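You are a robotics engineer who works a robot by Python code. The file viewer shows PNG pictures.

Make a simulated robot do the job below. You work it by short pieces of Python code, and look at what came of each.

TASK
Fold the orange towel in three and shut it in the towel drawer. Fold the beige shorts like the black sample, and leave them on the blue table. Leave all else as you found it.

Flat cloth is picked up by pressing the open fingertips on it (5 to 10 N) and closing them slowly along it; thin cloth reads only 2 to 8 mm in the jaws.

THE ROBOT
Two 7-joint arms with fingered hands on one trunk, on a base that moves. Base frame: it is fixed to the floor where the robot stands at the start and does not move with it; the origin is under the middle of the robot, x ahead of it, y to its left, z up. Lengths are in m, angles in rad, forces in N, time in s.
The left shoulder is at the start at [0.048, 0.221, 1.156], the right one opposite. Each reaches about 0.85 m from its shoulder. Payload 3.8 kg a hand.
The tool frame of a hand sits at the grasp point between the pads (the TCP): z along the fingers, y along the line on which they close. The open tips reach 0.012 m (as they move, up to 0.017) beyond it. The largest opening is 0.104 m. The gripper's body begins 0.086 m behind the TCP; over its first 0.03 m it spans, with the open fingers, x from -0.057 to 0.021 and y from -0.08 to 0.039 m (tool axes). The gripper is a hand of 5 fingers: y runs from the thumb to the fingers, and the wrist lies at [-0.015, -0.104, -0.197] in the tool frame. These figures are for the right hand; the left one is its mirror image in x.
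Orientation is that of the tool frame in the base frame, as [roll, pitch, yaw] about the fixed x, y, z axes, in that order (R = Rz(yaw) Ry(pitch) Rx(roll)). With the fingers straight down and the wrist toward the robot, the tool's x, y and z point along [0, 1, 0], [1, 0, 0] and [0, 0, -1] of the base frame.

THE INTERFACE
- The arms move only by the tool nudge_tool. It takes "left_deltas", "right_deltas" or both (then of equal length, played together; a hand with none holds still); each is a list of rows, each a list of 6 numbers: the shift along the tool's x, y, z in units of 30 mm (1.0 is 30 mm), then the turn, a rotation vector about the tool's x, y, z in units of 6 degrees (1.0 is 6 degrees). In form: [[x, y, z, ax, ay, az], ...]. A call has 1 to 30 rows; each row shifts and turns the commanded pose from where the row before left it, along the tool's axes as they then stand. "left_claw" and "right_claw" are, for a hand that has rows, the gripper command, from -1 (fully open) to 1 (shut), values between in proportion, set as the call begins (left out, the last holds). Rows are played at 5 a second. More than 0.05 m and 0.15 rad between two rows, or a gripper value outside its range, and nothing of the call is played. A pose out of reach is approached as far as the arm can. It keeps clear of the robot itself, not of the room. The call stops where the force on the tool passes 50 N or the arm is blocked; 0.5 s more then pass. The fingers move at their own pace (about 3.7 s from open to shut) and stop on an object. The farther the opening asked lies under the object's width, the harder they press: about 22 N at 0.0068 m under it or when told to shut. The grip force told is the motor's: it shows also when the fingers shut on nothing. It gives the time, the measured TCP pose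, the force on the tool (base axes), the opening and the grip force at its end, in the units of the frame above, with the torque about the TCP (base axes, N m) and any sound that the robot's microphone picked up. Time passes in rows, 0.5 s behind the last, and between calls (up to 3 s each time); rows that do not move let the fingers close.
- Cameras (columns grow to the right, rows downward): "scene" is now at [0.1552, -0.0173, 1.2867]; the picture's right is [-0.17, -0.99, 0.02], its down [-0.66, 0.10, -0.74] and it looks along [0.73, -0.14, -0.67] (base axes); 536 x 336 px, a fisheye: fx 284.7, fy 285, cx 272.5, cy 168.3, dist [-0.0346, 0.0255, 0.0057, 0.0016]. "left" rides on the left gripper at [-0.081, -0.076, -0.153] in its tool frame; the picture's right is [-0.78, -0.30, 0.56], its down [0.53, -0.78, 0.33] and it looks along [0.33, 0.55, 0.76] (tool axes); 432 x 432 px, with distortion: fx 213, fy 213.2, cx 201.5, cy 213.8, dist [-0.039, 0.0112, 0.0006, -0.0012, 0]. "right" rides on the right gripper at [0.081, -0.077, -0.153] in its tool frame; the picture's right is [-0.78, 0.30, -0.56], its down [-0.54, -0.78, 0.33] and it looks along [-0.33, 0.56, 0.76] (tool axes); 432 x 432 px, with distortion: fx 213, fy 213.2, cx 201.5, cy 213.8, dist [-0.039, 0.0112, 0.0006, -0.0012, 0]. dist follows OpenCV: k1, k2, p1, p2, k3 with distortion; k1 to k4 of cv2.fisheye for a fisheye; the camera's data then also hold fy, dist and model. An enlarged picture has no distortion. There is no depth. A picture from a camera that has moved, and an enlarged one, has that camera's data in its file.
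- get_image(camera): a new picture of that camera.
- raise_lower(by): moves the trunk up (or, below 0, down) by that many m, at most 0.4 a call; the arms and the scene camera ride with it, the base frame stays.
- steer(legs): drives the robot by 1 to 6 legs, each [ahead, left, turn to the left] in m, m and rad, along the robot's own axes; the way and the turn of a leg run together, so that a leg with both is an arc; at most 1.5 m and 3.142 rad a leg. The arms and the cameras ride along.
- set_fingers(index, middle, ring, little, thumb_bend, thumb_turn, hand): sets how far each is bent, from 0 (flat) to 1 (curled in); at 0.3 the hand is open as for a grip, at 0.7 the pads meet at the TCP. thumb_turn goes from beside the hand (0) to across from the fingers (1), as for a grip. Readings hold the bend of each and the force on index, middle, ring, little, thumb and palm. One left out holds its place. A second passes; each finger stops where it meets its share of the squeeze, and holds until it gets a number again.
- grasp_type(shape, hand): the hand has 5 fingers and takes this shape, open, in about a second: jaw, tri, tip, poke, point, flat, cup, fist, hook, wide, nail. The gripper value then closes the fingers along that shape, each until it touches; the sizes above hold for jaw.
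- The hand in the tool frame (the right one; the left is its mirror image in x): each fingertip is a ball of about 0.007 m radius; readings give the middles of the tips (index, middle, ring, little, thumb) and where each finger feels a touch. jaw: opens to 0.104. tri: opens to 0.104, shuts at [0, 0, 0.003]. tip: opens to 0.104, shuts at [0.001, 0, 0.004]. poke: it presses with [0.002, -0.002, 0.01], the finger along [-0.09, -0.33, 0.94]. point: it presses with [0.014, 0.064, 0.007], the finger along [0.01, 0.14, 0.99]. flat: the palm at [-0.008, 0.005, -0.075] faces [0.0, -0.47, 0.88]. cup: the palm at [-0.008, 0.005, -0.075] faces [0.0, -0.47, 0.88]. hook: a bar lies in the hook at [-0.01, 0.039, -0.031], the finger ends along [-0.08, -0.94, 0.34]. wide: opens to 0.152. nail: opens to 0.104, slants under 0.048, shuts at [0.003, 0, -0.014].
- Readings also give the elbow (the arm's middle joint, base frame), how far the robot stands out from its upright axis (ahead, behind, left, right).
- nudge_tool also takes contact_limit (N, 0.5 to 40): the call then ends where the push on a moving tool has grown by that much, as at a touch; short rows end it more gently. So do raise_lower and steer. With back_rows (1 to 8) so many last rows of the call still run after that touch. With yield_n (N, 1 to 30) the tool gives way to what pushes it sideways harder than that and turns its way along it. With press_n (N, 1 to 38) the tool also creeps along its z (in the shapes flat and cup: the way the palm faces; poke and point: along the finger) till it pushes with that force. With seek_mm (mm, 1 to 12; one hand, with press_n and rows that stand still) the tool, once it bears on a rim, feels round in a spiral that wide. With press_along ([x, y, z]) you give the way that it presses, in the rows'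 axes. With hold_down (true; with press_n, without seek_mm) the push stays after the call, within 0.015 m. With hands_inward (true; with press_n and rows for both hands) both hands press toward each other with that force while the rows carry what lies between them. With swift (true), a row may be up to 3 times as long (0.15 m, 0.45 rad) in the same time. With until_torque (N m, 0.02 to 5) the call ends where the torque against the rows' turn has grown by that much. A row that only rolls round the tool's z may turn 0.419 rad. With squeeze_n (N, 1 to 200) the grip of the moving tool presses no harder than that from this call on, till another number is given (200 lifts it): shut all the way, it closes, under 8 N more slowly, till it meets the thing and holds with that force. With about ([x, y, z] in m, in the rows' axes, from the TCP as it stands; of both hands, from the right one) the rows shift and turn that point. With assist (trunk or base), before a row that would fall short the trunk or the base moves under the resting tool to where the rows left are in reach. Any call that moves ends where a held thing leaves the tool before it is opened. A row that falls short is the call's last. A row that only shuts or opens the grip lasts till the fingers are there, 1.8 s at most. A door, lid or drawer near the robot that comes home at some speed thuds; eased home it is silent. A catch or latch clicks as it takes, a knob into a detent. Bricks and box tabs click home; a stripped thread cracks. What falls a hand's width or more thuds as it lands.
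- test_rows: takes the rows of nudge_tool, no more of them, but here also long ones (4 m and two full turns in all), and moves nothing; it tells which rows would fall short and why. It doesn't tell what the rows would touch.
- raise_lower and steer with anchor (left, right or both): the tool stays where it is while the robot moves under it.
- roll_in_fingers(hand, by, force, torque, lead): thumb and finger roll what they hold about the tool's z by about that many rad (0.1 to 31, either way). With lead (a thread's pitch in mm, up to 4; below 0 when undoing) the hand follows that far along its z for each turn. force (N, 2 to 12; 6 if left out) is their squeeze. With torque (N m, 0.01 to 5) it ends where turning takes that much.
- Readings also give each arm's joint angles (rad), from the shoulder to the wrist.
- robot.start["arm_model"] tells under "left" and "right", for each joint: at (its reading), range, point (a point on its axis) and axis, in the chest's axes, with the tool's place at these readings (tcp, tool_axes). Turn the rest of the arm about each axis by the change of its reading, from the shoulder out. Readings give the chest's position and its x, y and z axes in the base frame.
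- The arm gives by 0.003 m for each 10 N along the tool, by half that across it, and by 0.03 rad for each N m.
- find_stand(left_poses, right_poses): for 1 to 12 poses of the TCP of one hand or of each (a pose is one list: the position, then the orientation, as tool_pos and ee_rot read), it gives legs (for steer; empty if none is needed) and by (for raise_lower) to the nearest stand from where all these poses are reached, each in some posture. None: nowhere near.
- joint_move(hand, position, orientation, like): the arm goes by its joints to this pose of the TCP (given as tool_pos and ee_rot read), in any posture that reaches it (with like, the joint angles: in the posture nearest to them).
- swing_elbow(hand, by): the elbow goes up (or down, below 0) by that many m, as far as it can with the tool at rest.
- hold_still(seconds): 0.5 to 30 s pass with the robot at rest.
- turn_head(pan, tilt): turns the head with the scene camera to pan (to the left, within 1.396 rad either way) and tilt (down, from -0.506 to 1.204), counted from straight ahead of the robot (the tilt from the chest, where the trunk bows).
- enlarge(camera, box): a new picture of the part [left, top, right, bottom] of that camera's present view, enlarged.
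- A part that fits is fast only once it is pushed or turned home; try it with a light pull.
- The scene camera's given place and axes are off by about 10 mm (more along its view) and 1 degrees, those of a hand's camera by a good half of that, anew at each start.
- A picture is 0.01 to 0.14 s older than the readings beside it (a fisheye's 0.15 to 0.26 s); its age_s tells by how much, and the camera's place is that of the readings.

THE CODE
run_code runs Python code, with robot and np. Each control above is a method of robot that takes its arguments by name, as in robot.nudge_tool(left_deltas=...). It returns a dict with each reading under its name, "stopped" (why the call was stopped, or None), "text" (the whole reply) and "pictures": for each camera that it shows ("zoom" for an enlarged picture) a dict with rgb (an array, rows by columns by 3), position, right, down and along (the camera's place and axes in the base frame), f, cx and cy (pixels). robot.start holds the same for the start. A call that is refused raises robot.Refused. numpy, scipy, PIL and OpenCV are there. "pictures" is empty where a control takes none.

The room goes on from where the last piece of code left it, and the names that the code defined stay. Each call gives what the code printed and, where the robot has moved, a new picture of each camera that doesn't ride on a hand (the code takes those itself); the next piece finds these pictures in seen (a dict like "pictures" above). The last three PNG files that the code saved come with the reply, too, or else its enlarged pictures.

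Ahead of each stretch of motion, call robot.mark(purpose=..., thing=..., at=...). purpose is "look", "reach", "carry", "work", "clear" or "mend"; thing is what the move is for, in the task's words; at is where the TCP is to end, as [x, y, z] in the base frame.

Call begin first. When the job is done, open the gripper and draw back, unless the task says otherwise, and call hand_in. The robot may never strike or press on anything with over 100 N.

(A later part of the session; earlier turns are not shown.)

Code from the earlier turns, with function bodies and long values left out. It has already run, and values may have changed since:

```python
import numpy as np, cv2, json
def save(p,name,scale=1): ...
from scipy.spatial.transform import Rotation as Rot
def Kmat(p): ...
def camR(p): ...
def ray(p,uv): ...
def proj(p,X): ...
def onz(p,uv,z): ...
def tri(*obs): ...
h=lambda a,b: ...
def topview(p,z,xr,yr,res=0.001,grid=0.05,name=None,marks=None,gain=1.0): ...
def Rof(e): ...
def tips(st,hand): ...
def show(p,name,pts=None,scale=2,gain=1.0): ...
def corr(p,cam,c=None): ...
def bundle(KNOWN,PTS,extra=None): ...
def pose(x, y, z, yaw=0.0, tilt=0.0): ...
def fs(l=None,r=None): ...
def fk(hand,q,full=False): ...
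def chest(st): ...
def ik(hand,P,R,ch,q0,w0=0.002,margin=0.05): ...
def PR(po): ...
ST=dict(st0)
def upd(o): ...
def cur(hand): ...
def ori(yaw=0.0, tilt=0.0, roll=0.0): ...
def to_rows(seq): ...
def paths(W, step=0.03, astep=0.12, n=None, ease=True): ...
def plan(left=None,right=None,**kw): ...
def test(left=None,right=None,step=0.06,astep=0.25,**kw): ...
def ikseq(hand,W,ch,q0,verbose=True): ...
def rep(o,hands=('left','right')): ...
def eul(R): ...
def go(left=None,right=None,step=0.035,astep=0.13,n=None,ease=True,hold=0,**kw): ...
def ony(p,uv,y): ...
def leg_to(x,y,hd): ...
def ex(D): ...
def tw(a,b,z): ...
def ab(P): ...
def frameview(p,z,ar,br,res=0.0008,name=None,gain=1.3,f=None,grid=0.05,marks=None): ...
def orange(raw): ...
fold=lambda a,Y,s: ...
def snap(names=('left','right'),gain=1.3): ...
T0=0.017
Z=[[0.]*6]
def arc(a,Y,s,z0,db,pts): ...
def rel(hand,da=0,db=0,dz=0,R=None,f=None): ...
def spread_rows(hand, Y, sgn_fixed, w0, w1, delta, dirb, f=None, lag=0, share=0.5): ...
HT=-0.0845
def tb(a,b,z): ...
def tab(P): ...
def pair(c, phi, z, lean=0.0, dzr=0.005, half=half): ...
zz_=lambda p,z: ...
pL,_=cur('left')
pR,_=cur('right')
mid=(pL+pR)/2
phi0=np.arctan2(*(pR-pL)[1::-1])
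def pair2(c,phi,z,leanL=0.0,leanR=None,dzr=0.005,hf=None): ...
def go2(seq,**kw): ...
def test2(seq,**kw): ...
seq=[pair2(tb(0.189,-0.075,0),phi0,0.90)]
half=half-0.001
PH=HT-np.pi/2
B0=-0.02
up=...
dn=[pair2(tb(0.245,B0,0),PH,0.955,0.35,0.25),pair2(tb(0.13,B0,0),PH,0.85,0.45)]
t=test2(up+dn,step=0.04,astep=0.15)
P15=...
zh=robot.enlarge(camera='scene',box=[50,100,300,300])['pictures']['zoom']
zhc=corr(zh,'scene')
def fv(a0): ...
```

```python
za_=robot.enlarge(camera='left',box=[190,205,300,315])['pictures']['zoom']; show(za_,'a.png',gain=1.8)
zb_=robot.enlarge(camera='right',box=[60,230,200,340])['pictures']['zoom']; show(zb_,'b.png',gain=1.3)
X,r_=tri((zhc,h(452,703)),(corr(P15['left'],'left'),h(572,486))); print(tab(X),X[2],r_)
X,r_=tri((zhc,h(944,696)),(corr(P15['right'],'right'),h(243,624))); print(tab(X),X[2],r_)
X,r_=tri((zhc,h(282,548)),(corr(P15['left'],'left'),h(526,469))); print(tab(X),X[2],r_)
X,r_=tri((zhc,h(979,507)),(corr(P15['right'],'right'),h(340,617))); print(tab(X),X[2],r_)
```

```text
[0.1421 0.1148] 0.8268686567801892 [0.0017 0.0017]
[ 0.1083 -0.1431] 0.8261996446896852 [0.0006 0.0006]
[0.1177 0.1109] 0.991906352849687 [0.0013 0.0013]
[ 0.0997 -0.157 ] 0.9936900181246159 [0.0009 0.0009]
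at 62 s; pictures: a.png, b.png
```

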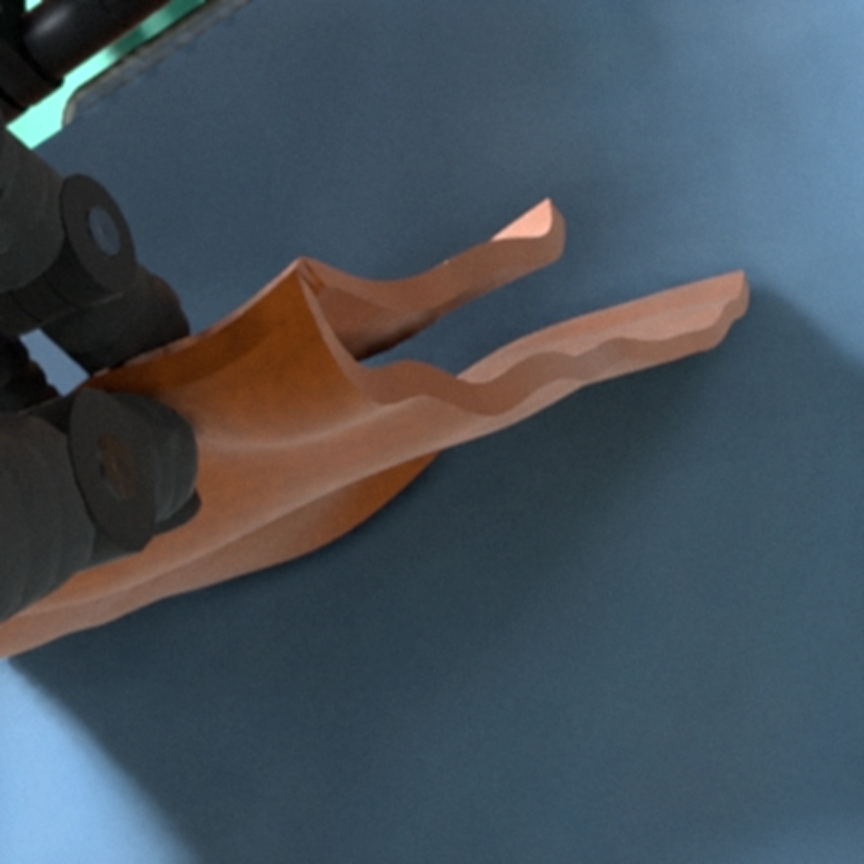

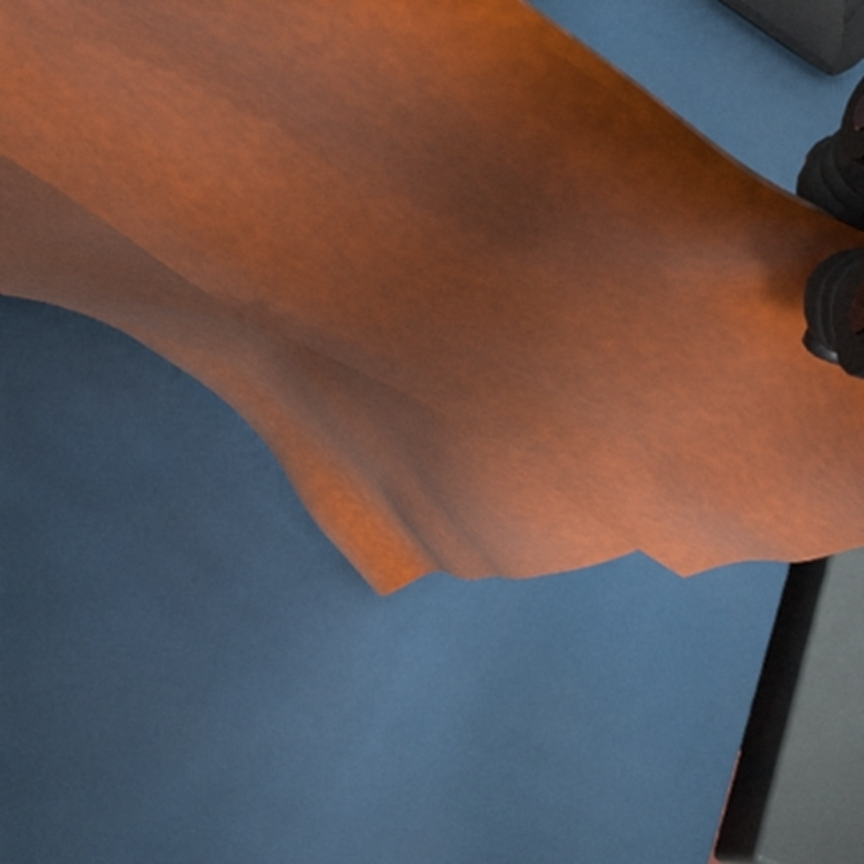

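```python
half=half-0.0015
dn1=[pair2(tb(0.14,B0,0),PH,1.098,0.35,0.14),pair2(tb(0.20,B0,0),PH,1.04,0.35,0.2),pair2(tb(0.268,B0,0),PH,0.972,0.35,0.25)]
t=test2(dn1+[pair2(tb(0.15,B0,0),PH,0.85,0.45)],step=0.03,astep=0.15); print(t)
if t.startswith('every'):
    robot.mark(purpose='work',thing='orange towel',at=[float(x) for x in dn1[-1][1][0]])
    o=go2(dn1,step=0.018)
    P16=snap(gain=1.4)
    zh2=robot.enlarge(camera='scene',box=[80,110,300,300])['pictures']['zoom']
    frameview(corr(zh2,'scene'),0.821,(0.0,0.4),(-0.22,0.18),res=0.0005,name='t0.png',f=tb,grid=0.02,gain=1.6,marks=list(tips(ST,'left'))+list(tips(ST,'right')))
```

```text
every row is in reach
t 64.7 stopped: None
  left pos [1.0012, -0.223, 0.9727] rot [-2.808, 0.003, -1.655] F [-0.2, -1.5, -0.3] w 0.0 grip 22.1 ff [0.1, 0.0, 0.0, 0.0, 0.0, 0.0]
  right pos [0.9836, -0.4056, 0.9772] rot [2.88, 0.007, 1.489] F [0.2, 1.3, -0.2] w 0.0 grip 21.9 ff [0.0, 0.1, 0.0, 0.2, 0.0, 0.0]
   > left joints allow a turn about the tool's z of [0.698, -5.061]
   > right joints allow a turn about the tool's z of [1.745, -4.014]
at 66 s; pictures: scene, left.png, right.png, t0.png
```

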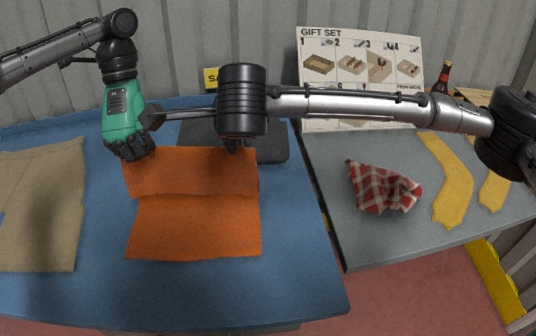

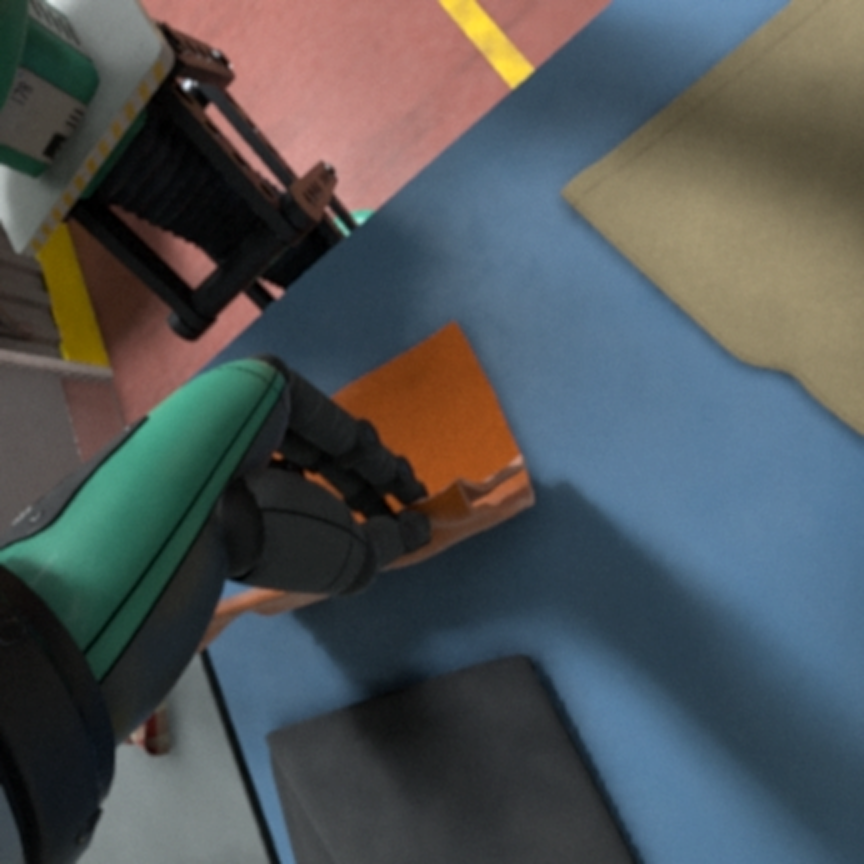

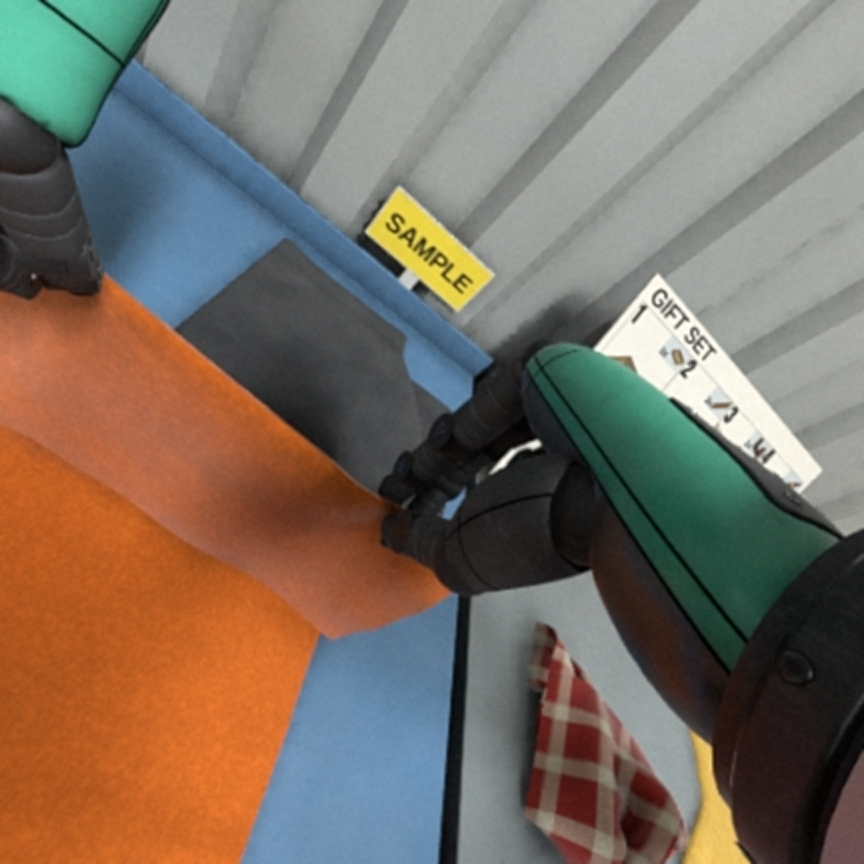

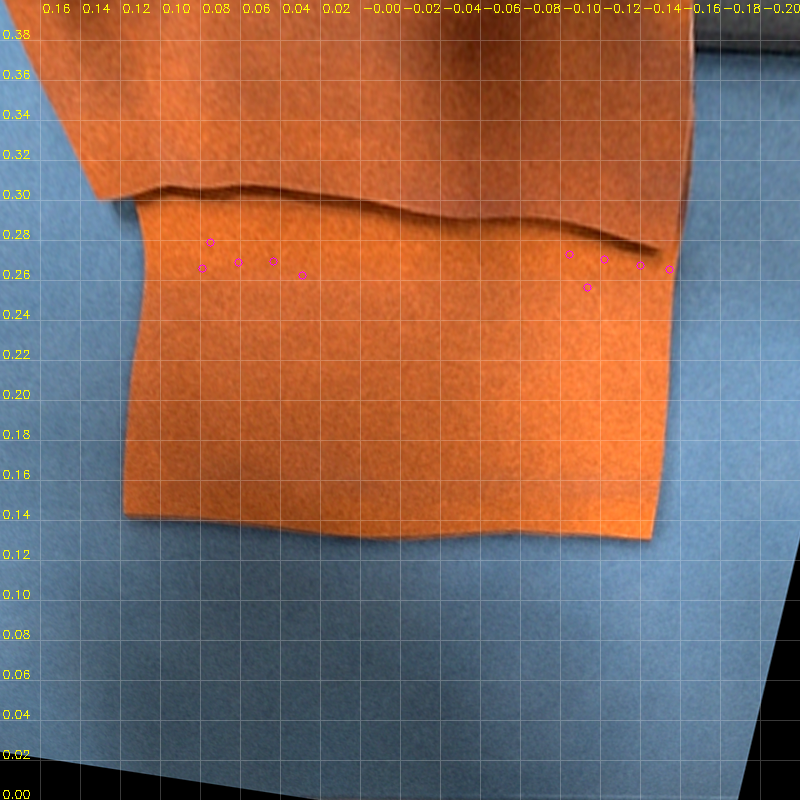

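```python
P2=PH-0.03
dn2=[pair2(tb(0.268,B0+0.002,0),PH-0.01,0.955,0.35,0.28),pair2(tb(0.254,B0+0.004,0),P2,0.937,0.37,0.3),pair2(tb(0.2,B0+0.006,0),P2,0.889,0.42,0.4),pair2(tb(0.146,B0+0.007,0),P2,0.848,0.5,0.5)]
t=test2(dn2,step=0.03,astep=0.15); print(t)
if t.startswith('every'):
    robot.mark(purpose='work',thing='orange towel',at=[float(x) for x in dn2[-1][1][0]])
    o=go2(dn2,step=0.016)
    P17=snap(gain=1.4)
    zh2=robot.enlarge(camera='scene',box=[80,110,300,300])['pictures']['zoom']
    frameview(corr(zh2,'scene'),0.826,(0.0,0.4),(-0.22,0.18),res=0.0005,name='t0.png',f=tb,grid=0.02,gain=1.6,marks=list(tips(ST,'left'))+list(tips(ST,'right')))
```

```text
every row is in reach
t 69.4 stopped: None
  left pos [0.8819, -0.2062, 0.8475] rot [-2.656, 0.0, -1.688] F [-0.2, -1.0, -0.1] w 0.0 grip 22.4 ff [0.0, 0.0, 0.1, 0.0, 0.0, 0.0]
  right pos [0.8615, -0.3885, 0.8524] rot [2.622, -0.004, 1.458] F [0.7, 1.3, 0.0] w 0.0 grip 21.5 ff [0.0, 0.0, 0.0, 0.0, 0.0, 0.0]
   > left joints allow a turn about the tool's z of [2.094, -1.745]
   > right joints allow a turn about the tool's z of [0.349, -1.92]
at 69 s; pictures: scene, left.png, right.png, t0.png
```

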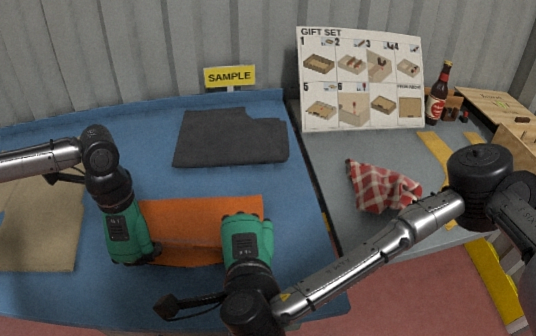

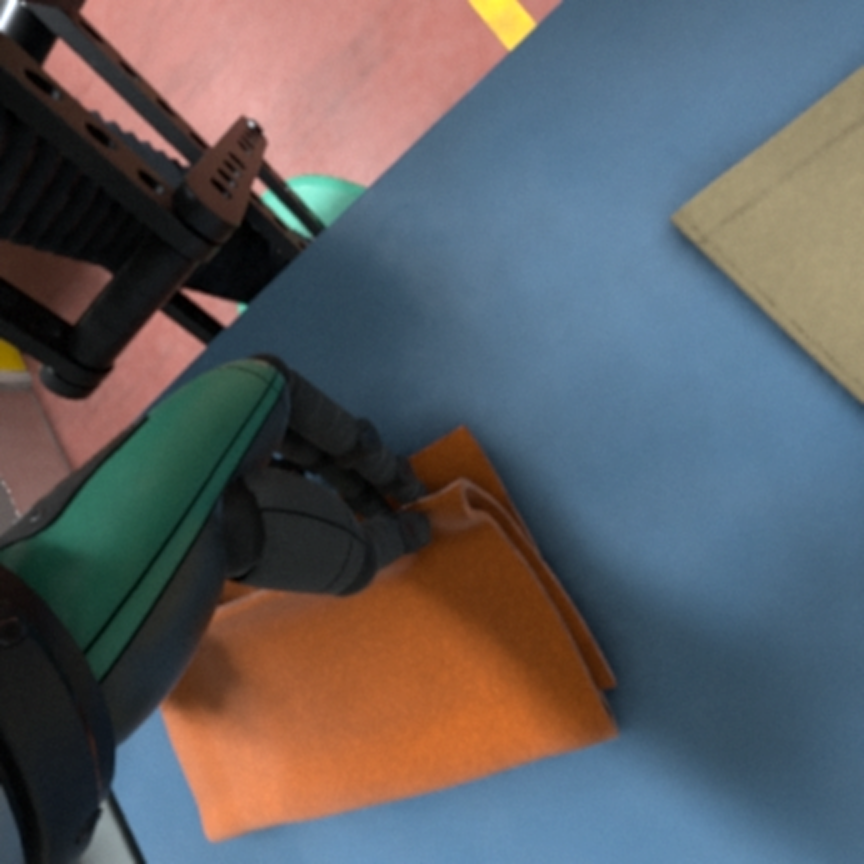

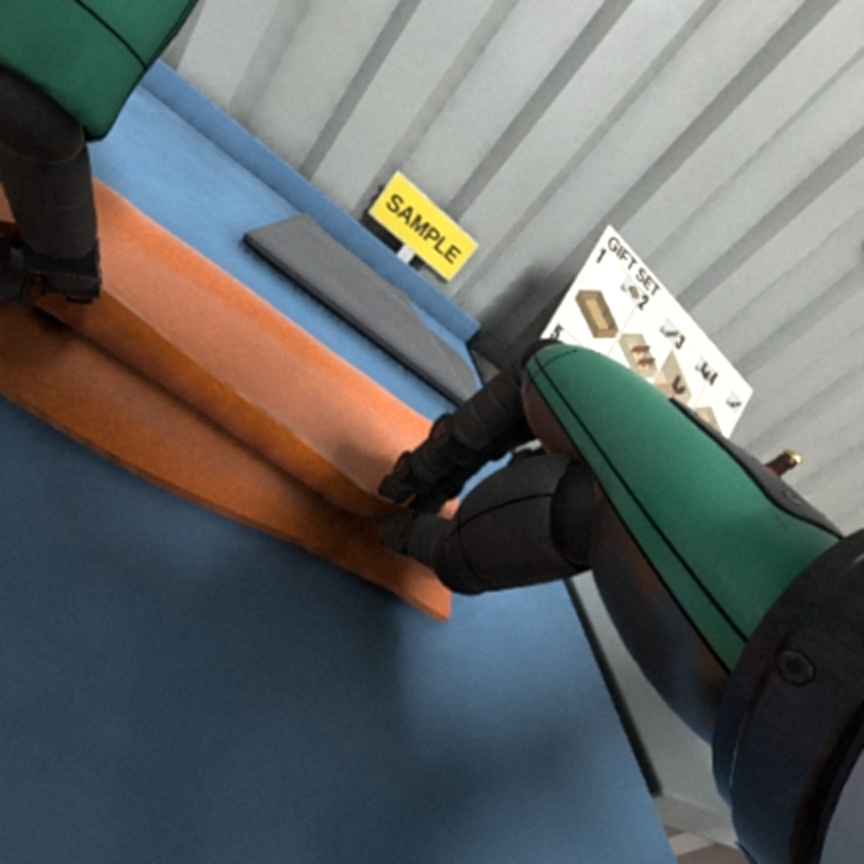

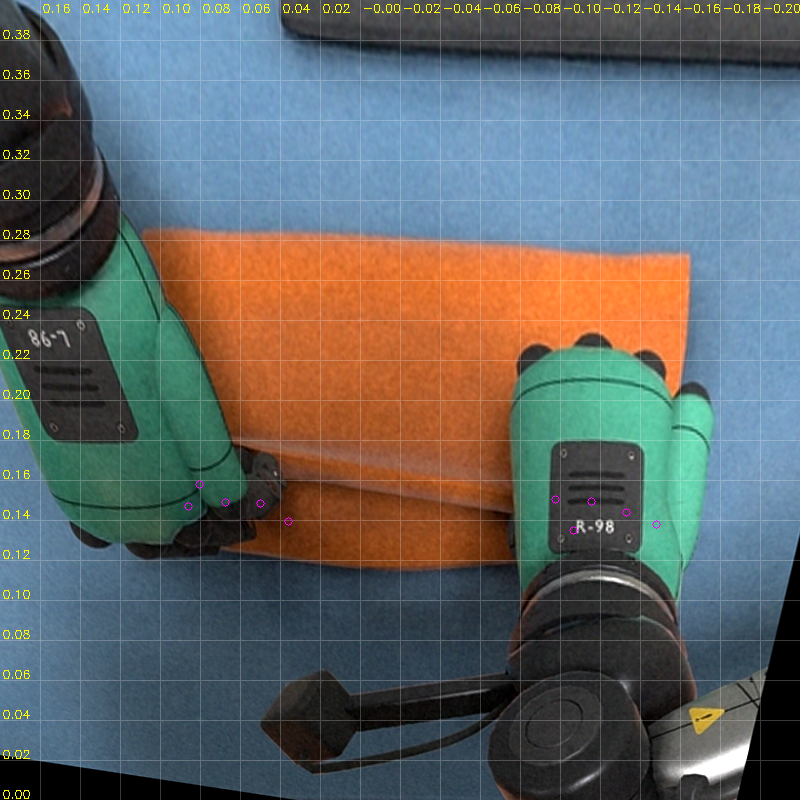

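```python
za_=robot.enlarge(camera='left',box=[170,200,350,380])['pictures']['zoom']; show(za_,'a.png',gain=1.8)
frameview(corr(P17['left'],'left'),0.821,(0.05,0.35),(-0.05,0.18),res=0.0005,name='t1.png',f=tb,grid=0.02,gain=1.6,marks=list(tips(ST,'left')))
frameview(corr(P17['right'],'right'),0.821,(0.05,0.35),(-0.2,0.15),res=0.0005,name='t0.png',f=tb,grid=0.02,gain=1.6,marks=list(tips(ST,'right')));
```

```text
at 69 s; pictures: a.png, t1.png, t0.png
```

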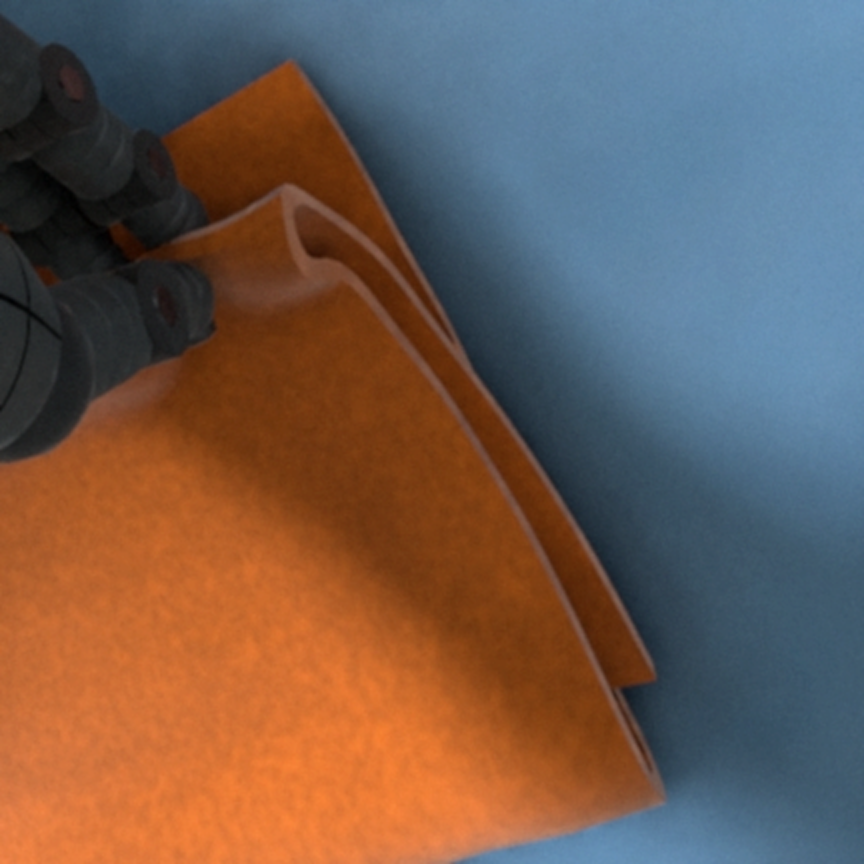

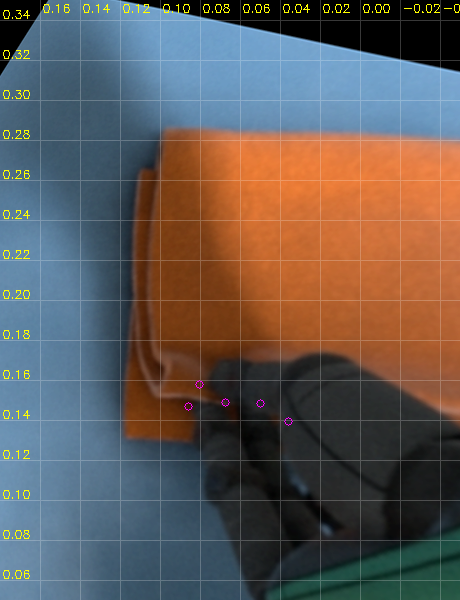

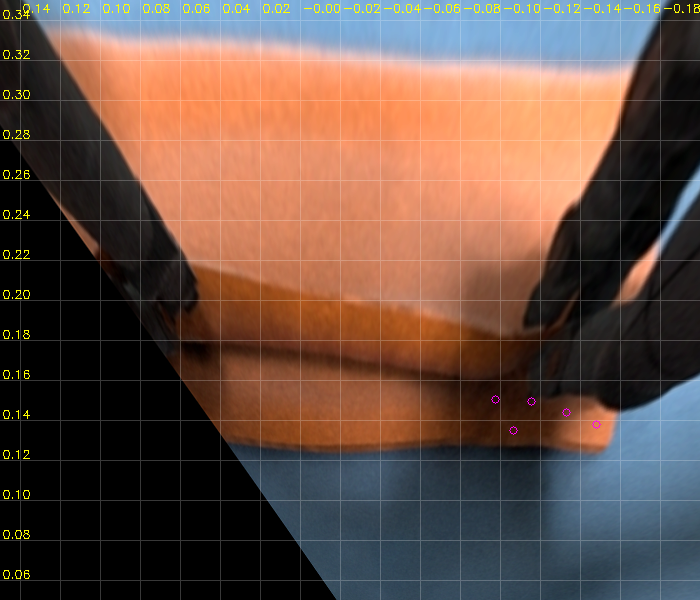

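```python
print(tips(ST,'left')[:,2],tips(ST,'right')[:,2])
robot.mark(purpose='carry',thing='orange towel',at=[float(x) for x in tb(0.05,0.092,0.838)])
o=go([rel('left',dz=-0.007,f=tb)],[rel('right',dz=-0.007,f=tb)],n=1,hold=4,press_n=3,press_along=[0,-0.3,0.95] if False else None) if False else go([rel('left',dz=-0.007,f=tb)],[rel('right',dz=-0.007,f=tb)],n=1,hold=4,press_n=3)
print(tab(tips(ST,'left')),tab(tips(ST,'right')),tips(ST,'left')[:,2],tips(ST,'right')[:,2])
```

```text
[0.8414 0.8428 0.8464 0.8567 0.8486] [0.8507 0.8504 0.8508 0.8634 0.8443]
t 70.7 stopped: None
  left pos [0.8829, -0.2062, 0.8388] rot [-2.658, 0.0, -1.688] F [-0.6, -1.0, 0.6] w 0.0 grip 22.6 ff [0.1, 0.1, 0.0, 0.0, 0.0, 0.1]
  right pos [0.8628, -0.3884, 0.8435] rot [2.622, -0.003, 1.459] F [0.0, 1.2, 3.0] w 0.0 grip 21.8 ff [0.0, 0.1, 0.0, 0.0, 0.1, 0.0]
   > left_mean force [-0.52, -1.16, 0.44]
   > right_mean force [0.1, 1.52, 1.8]
   > left joints allow a turn about the tool's z of [2.094, -1.745]
   > right joints allow a turn about the tool's z of [0.349, -1.92]
[[0.1478 0.086 ]
 [0.1502 0.0675]
 [0.1496 0.0503]
 [0.1405 0.0362]
 [0.159  0.0806]] [[ 0.152  -0.0975]
 [ 0.1509 -0.1155]
 [ 0.1451 -0.1328]
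 [ 0.1395 -0.1476]
 [ 0.1364 -0.1062]] [0.8327 0.8341 0.8377 0.848  0.8399] [0.8418 0.8415 0.842  0.8545 0.8354]
at 71 s; pictures: scene
```

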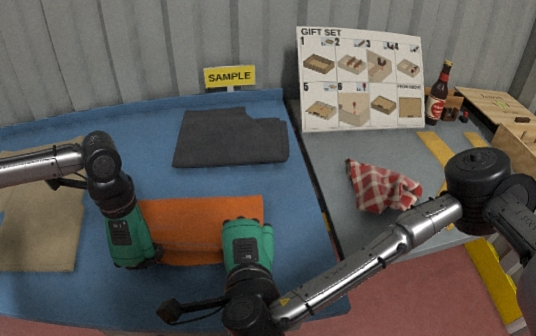

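```python
def virt(ar,br,hr=HT):
    x0,y0,h0=ST['robot x, y, heading']; pr=tb(ar,br,0); Rz=Rot.from_euler('z',h0-hr).as_matrix()
    return lambda p,R:(Rz@(np.array(p)-pr)+[x0,y0,0],Rz@R)
print('robot now',tab(ST['robot x, y, heading']))
for ar,br in ((-0.47,0.0),(-0.47,0.1),(-0.47,0.18),(-0.5,0.12),(-0.55,0.0),(-0.55,0.1),(-0.62,0.05)):
    v=virt(ar,br)
    Rw=[v(tb(-0.06,-0.02,0.90),ori(HT,0.5)),v(tb(-0.07,-0.02,0.77),ori(HT,0.75)),v(tb(-0.026,-0.02,0.73),ori(HT,0.75)),v(tb(-0.12,-0.02,0.73),ori(HT,0.45)),v(tb(-0.24,-0.02,0.73),ori(HT,0.15))]
    Lw=[v(tb(0.0,0.25,0.93),ori(HT-1.57))]*5
    print(ar,br,len(plan(Lw,Rw,step=0.04,astep=0.25)['left_deltas']),test(Lw,Rw,step=0.04,astep=0.25)[:200])
    pp=lambda a,z:(v(tb(a,0.09,z),ori(HT-1.57)),v(tb(a,-0.09,z),ori(HT+1.57)))
    print('    carry',test2([(v(tb(0.05,0.2,0.92),ori(HT-1.57)),v(tb(0.05,-0.2,0.92),ori(HT+1.2))),pp(0.105,0.835),pp(0.05,0.88),pp(-0.1,0.86),pp(-0.1,0.72)],step=0.05,astep=0.25)[:200])
```

```text
robot now [-0.2764 -0.1001]
-0.47 0.0 18 every row is in reach
    carry every row is in reach
-0.47 0.1 18 right hand would fall short: row 5, 6, 7, 8 (row 5: joint 4 at its end (1 is at the shoulder); short by 0.004 m and 0.0 rad; another posture of the arm reaches the last pose; with assist the robot loo
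    carry every row is in reach
-0.47 0.18 18 right hand would fall short: row 4, 5, 6, 7, 8 (row 4: joint 4 at its end (1 is at the shoulder); short by 0.026 m and 0.0 rad; another posture of the arm reaches the last pose; with assist the robot 
    carry every row is in reach
-0.5 0.12 18 every row is in reach
    carry every row is in reach
-0.55 0.0 18 every row is in reach
    carry left hand would fall short: row 10 (row 10: the arm is stretched; short by 0.025 m and 0.0 rad; another posture of the arm reaches the last pose; with assist the robot looks for a place from which the
-0.55 0.1 18 every row is in reach
    carry left hand would fall short: row 10, 11 (row 10: the arm is stretched; short by 0.014 m and 0.0 rad; another posture of the arm reaches the last pose; with assist the robot looks for a place from which
-0.62 0.05 18 every row is in reach
    carry left hand would fall short: row 7, 8, 9, 10, 11, 12 (row 7: the arm is stretched; short by 0.007 m and 0.052 rad; another posture of the arm reaches the last pose; with assist the robot looks for a pl
at 71 s; pictures: scene
```

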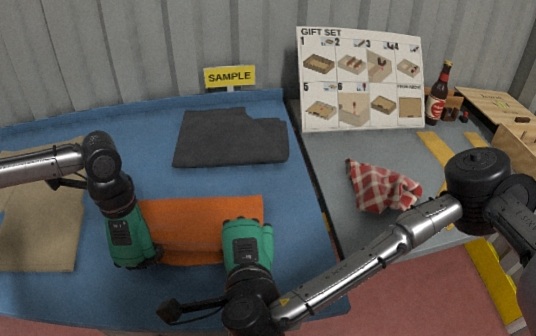

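```python
o=rep(robot.nudge_tool(left_deltas=Z*4,press_n=3),hands=['left'])
o=rep(robot.steer(legs=[[-0.108,0.014,0.0]]))
print(tab(ST['robot x, y, heading']),ST['robot x, y, heading'],tab(cur('left')[0]),tab(cur('right')[0]))
P18=snap(gain=1.4)
zh2=robot.enlarge(camera='scene',box=[80,110,300,300])['pictures']['zoom']
frameview(corr(zh2,'scene'),0.824,(-0.1,0.3),(-0.2,0.2),res=0.0005,name='t0.png',f=tb,grid=0.02,gain=1.6,marks=list(tips(ST,'left'))+list(tips(ST,'right')));
```

```text
t 71.8 stopped: None
  left pos [0.8843, -0.2066, 0.8359] rot [-2.658, 0.0, -1.688] F [-0.9, -1.0, 1.5] w 0.0 grip 22.6 ff [0.0, 0.1, 0.0, 0.1, 0.0, 0.1]
   > left_mean force [-0.57, -1.16, 0.68]
   > right_mean force [0.29, 1.19, 2.71]
   > left joints allow a turn about the tool's z of [2.094, -1.745]
t 73.6 stopped: None
  left pos [0.7817, -0.1849, 0.8358] rot [-2.658, 0.002, -1.687] F [-0.7, -0.6, 1.8] w 0.0 grip 22.2 ff [0.0, 0.0, 0.0, 0.0, 0.0, 0.0]
  right pos [0.7597, -0.3666, 0.8434] rot [2.623, -0.003, 1.459] F [-0.6, 1.5, 2.7] w 0.0 grip 21.9 ff [0.1, 0.0, 0.0, 0.0, 0.0, 0.0]
[-0.384  -0.0854] [0.3372, -0.3247, -0.082] [0.0472 0.0914] [ 0.0406 -0.0915]
at 74 s; pictures: scene, left.png, right.png, t0.png
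```

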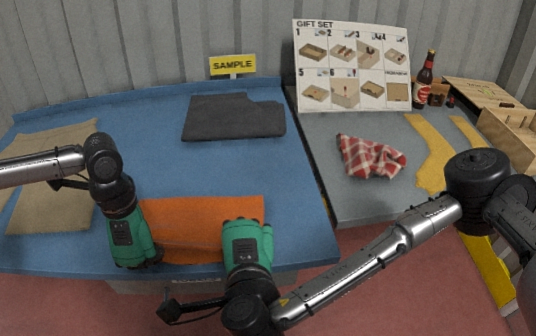

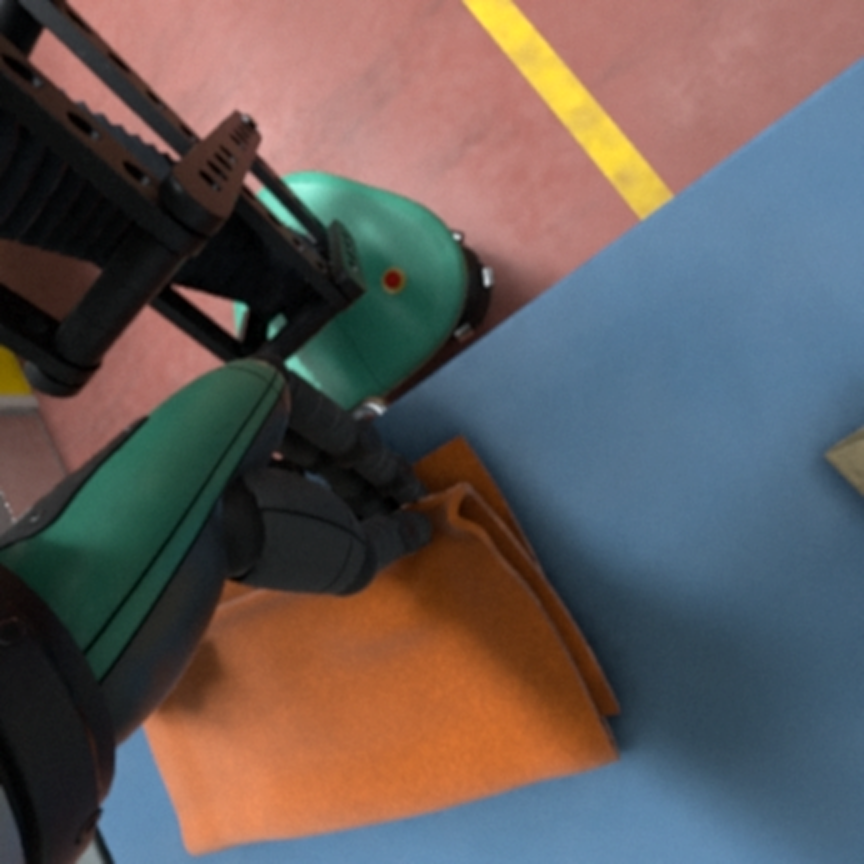

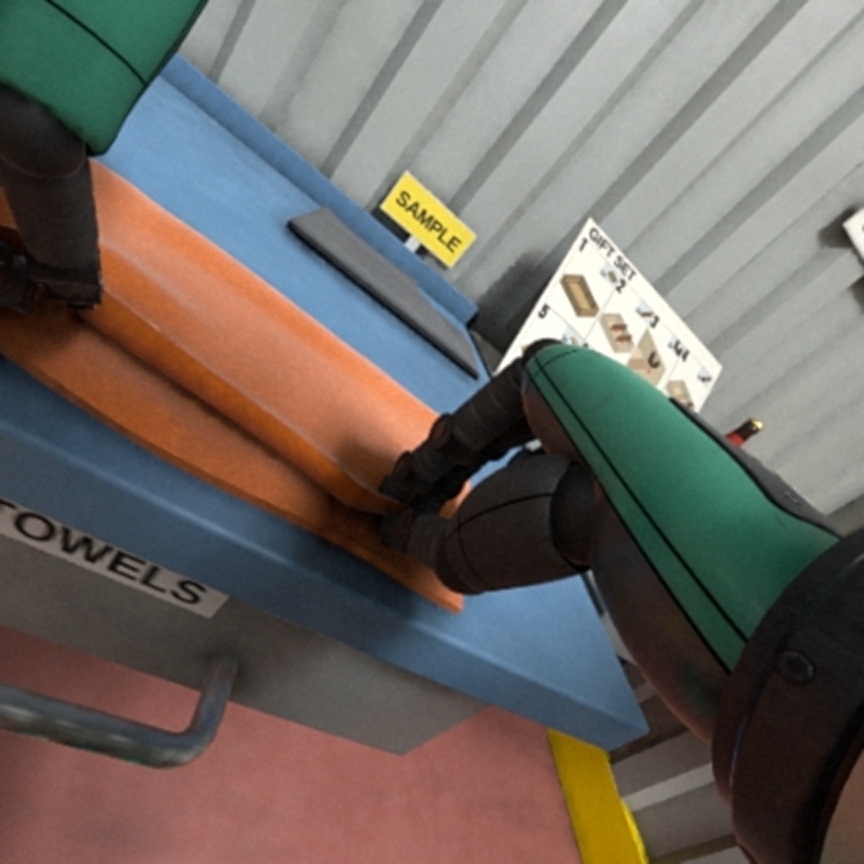

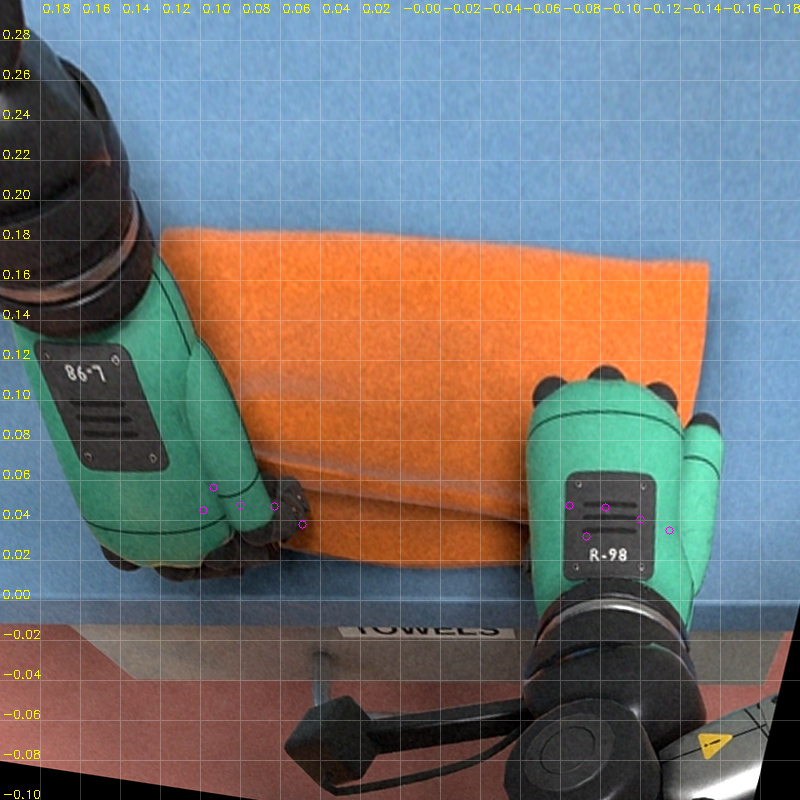

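```python
L1w=[rel('left',da=-0.002,dz=0.008,f=tb),rel('left',da=-0.014,dz=0.011,f=tb)]; R1w=[rel('right',da=-0.002,dz=0.008,f=tb),rel('right',da=-0.012,dz=0.011,f=tb)]
Lw=[rel('left',da=-0.02,dz=0.018,f=tb),rel('left',da=-0.03,dz=0.05,f=tb),(tb(0.16,0.05,0.94),ori(HT-1.57,T0))]
Rw=[rel('right',da=-0.018,dz=0.018,f=tb),rel('right',da=-0.025,dz=0.05,f=tb),(tb(0.04,-0.185,0.90),ori(HT,0.6))]
t=test(L1w+Lw,R1w+Rw,step=0.03); print(t)
if t.startswith('every'):
    robot.mark(purpose='work',thing='orange towel',at=[float(x) for x in R1w[-1][0]])
    o=go(L1w,R1w,n=2,ease=False)
    robot.mark(purpose='clear',thing='orange towel',at=[float(x) for x in Rw[-1][0]])
    r1=plan(Lw[:1],Rw[:1],n=4,ease=False)
    W={'left':[Lw[0]]+Lw[1:],'right':[Rw[0]]+Rw[1:]}; r2={k+'_deltas':to_rows(v) for k,v in paths(W,step=0.025,astep=0.13).items()}
    rows={k:Z+r1[k]+r2[k] for k in r1}
    o=rep(robot.nudge_tool(**rows,left_claw=-0.15,right_claw=0.1))
    zh2=robot.enlarge(camera='scene',box=[80,110,300,300])['pictures']['zoom']
    frameview(corr(zh2,'scene'),0.826,(-0.1,0.3),(-0.2,0.2),res=0.0005,name='t0.png',f=tb,grid=0.02,gain=1.6)
    P19=snap(gain=1.4)
```

```text
every row is in reach
t 74.4 stopped: None
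  left pos [0.7673, -0.1834, 0.8464] rot [-2.656, 0.0, -1.688] F [0.0, -0.8, 0.0] w 0.0 grip 21.9 ff [0.0, 0.1, 0.1, 0.0, 0.0, 0.1]
  right pos [0.7479, -0.3656, 0.8546] rot [2.622, -0.003, 1.459] F [0.3, 1.2, -0.1] w 0.0 grip 21.9 ff [0.0, 0.0, 0.0, 0.0, 0.1, 0.0]
   > left joints allow a turn about the tool's z of [2.094, -1.745]
   > right joints allow a turn about the tool's z of [1.222, -1.92]
t 79.9 stopped: None
  left pos [0.892, -0.2362, 0.94] rot [3.124, 0.004, -0.084] F [-0.1, -0.1, -0.2] w 0.0598 grip 0.1 ff [0.0, 0.1, 0.0, 0.1, 0.1, 0.0]
  right pos [0.7504, -0.46, 0.9001] rot [2.544, 0.003, 1.488] F [-0.1, -0.1, 0.1] w 0.0462 grip 0.1 ff [0.0, 0.0, 0.1, 0.1, 0.1, 0.1]
   > left joints allow a turn about the tool's z of [1.92, -3.84]
   > right joints allow a turn about the tool's z of [0.524, 0.0]
at 80 s; pictures: scene, t0.png, left.png, right.png
```

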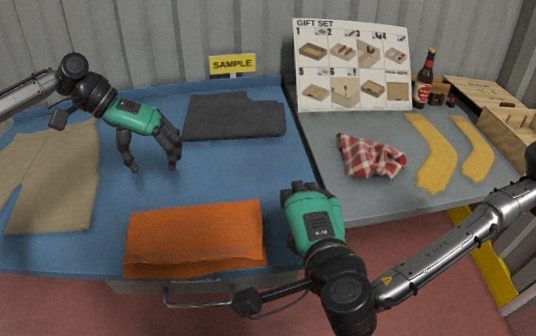

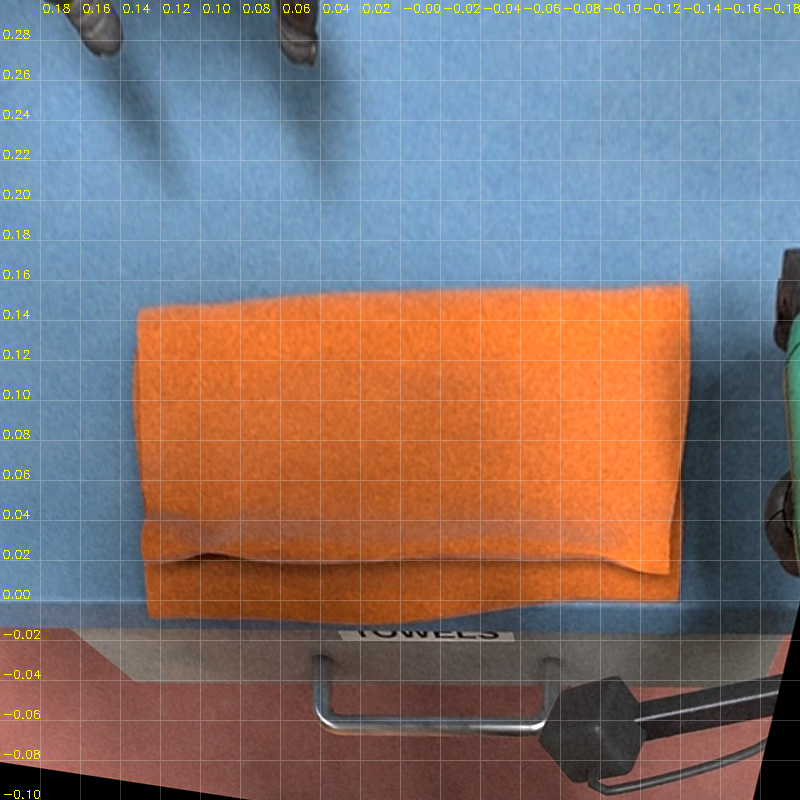

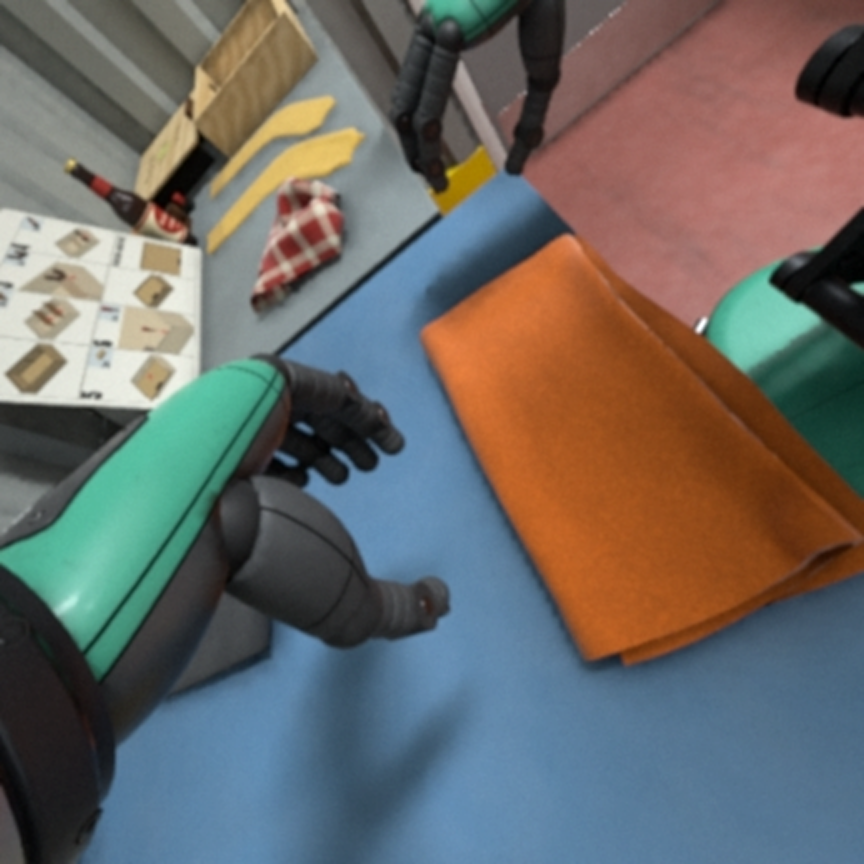

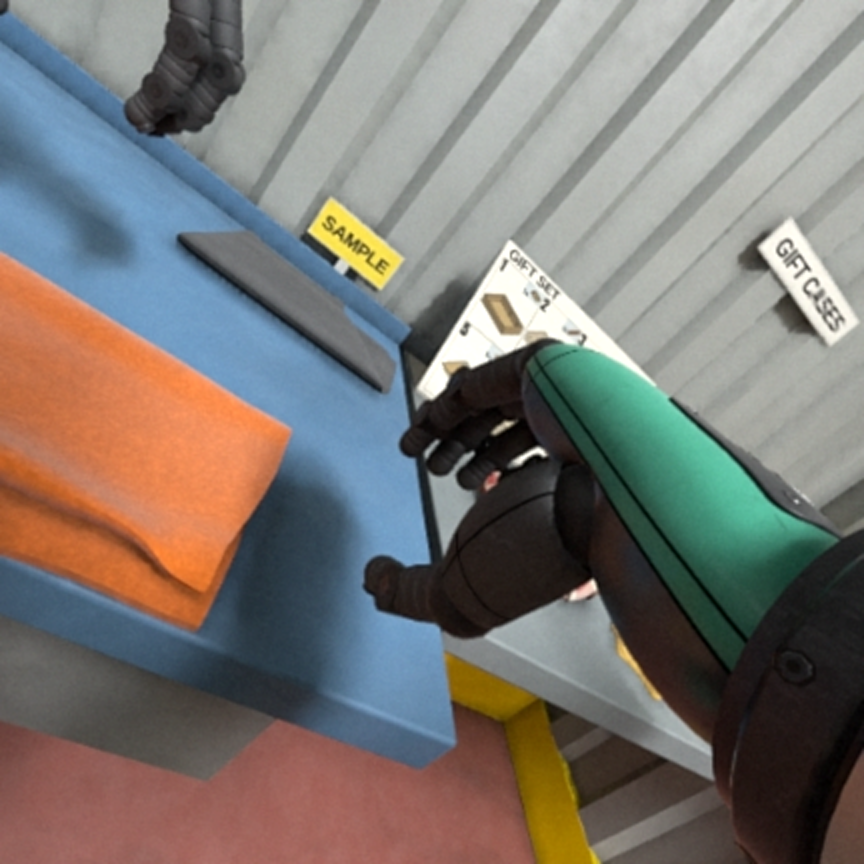

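```python
pr=tb(-0.525,0.06,0)
robot.mark(purpose='reach',thing='towel drawer',at=[float(x) for x in tb(-0.10,-0.04,0.90)])
o=rep(robot.steer(legs=[leg_to(pr[0],pr[1],HT)]))
print(tab(ST['robot x, y, heading']),ST['robot x, y, heading'],tab(cur('left')[0]),tab(cur('right')[0]))
P20=snap(gain=1.4)
zh3=robot.enlarge(camera='scene',box=[150,150,370,336])['pictures']['zoom']; show(zh3,'a.png',gain=1.4)
```

```text
t 82.2 stopped: None
  left pos [0.7583, -0.0805, 0.9402] rot [3.124, 0.0, -0.089] F [-0.1, 0.0, -0.1] w 0.0598 grip 0.1 ff [0.0, 0.0, 0.0, 0.1, 0.1, 0.1]
  right pos [0.6172, -0.3036, 0.8999] rot [2.54, -0.001, 1.483] F [0.2, -0.1, 0.0] w 0.0462 grip 0.0 ff [0.1, 0.0, 0.0, 0.0, 0.0, 0.0]
[-0.5256  0.0562] [0.208, -0.1716, -0.08] [0.015  0.1935] [-0.1067 -0.0408]
at 82 s; pictures: scene, left.png, right.png, a.png
```

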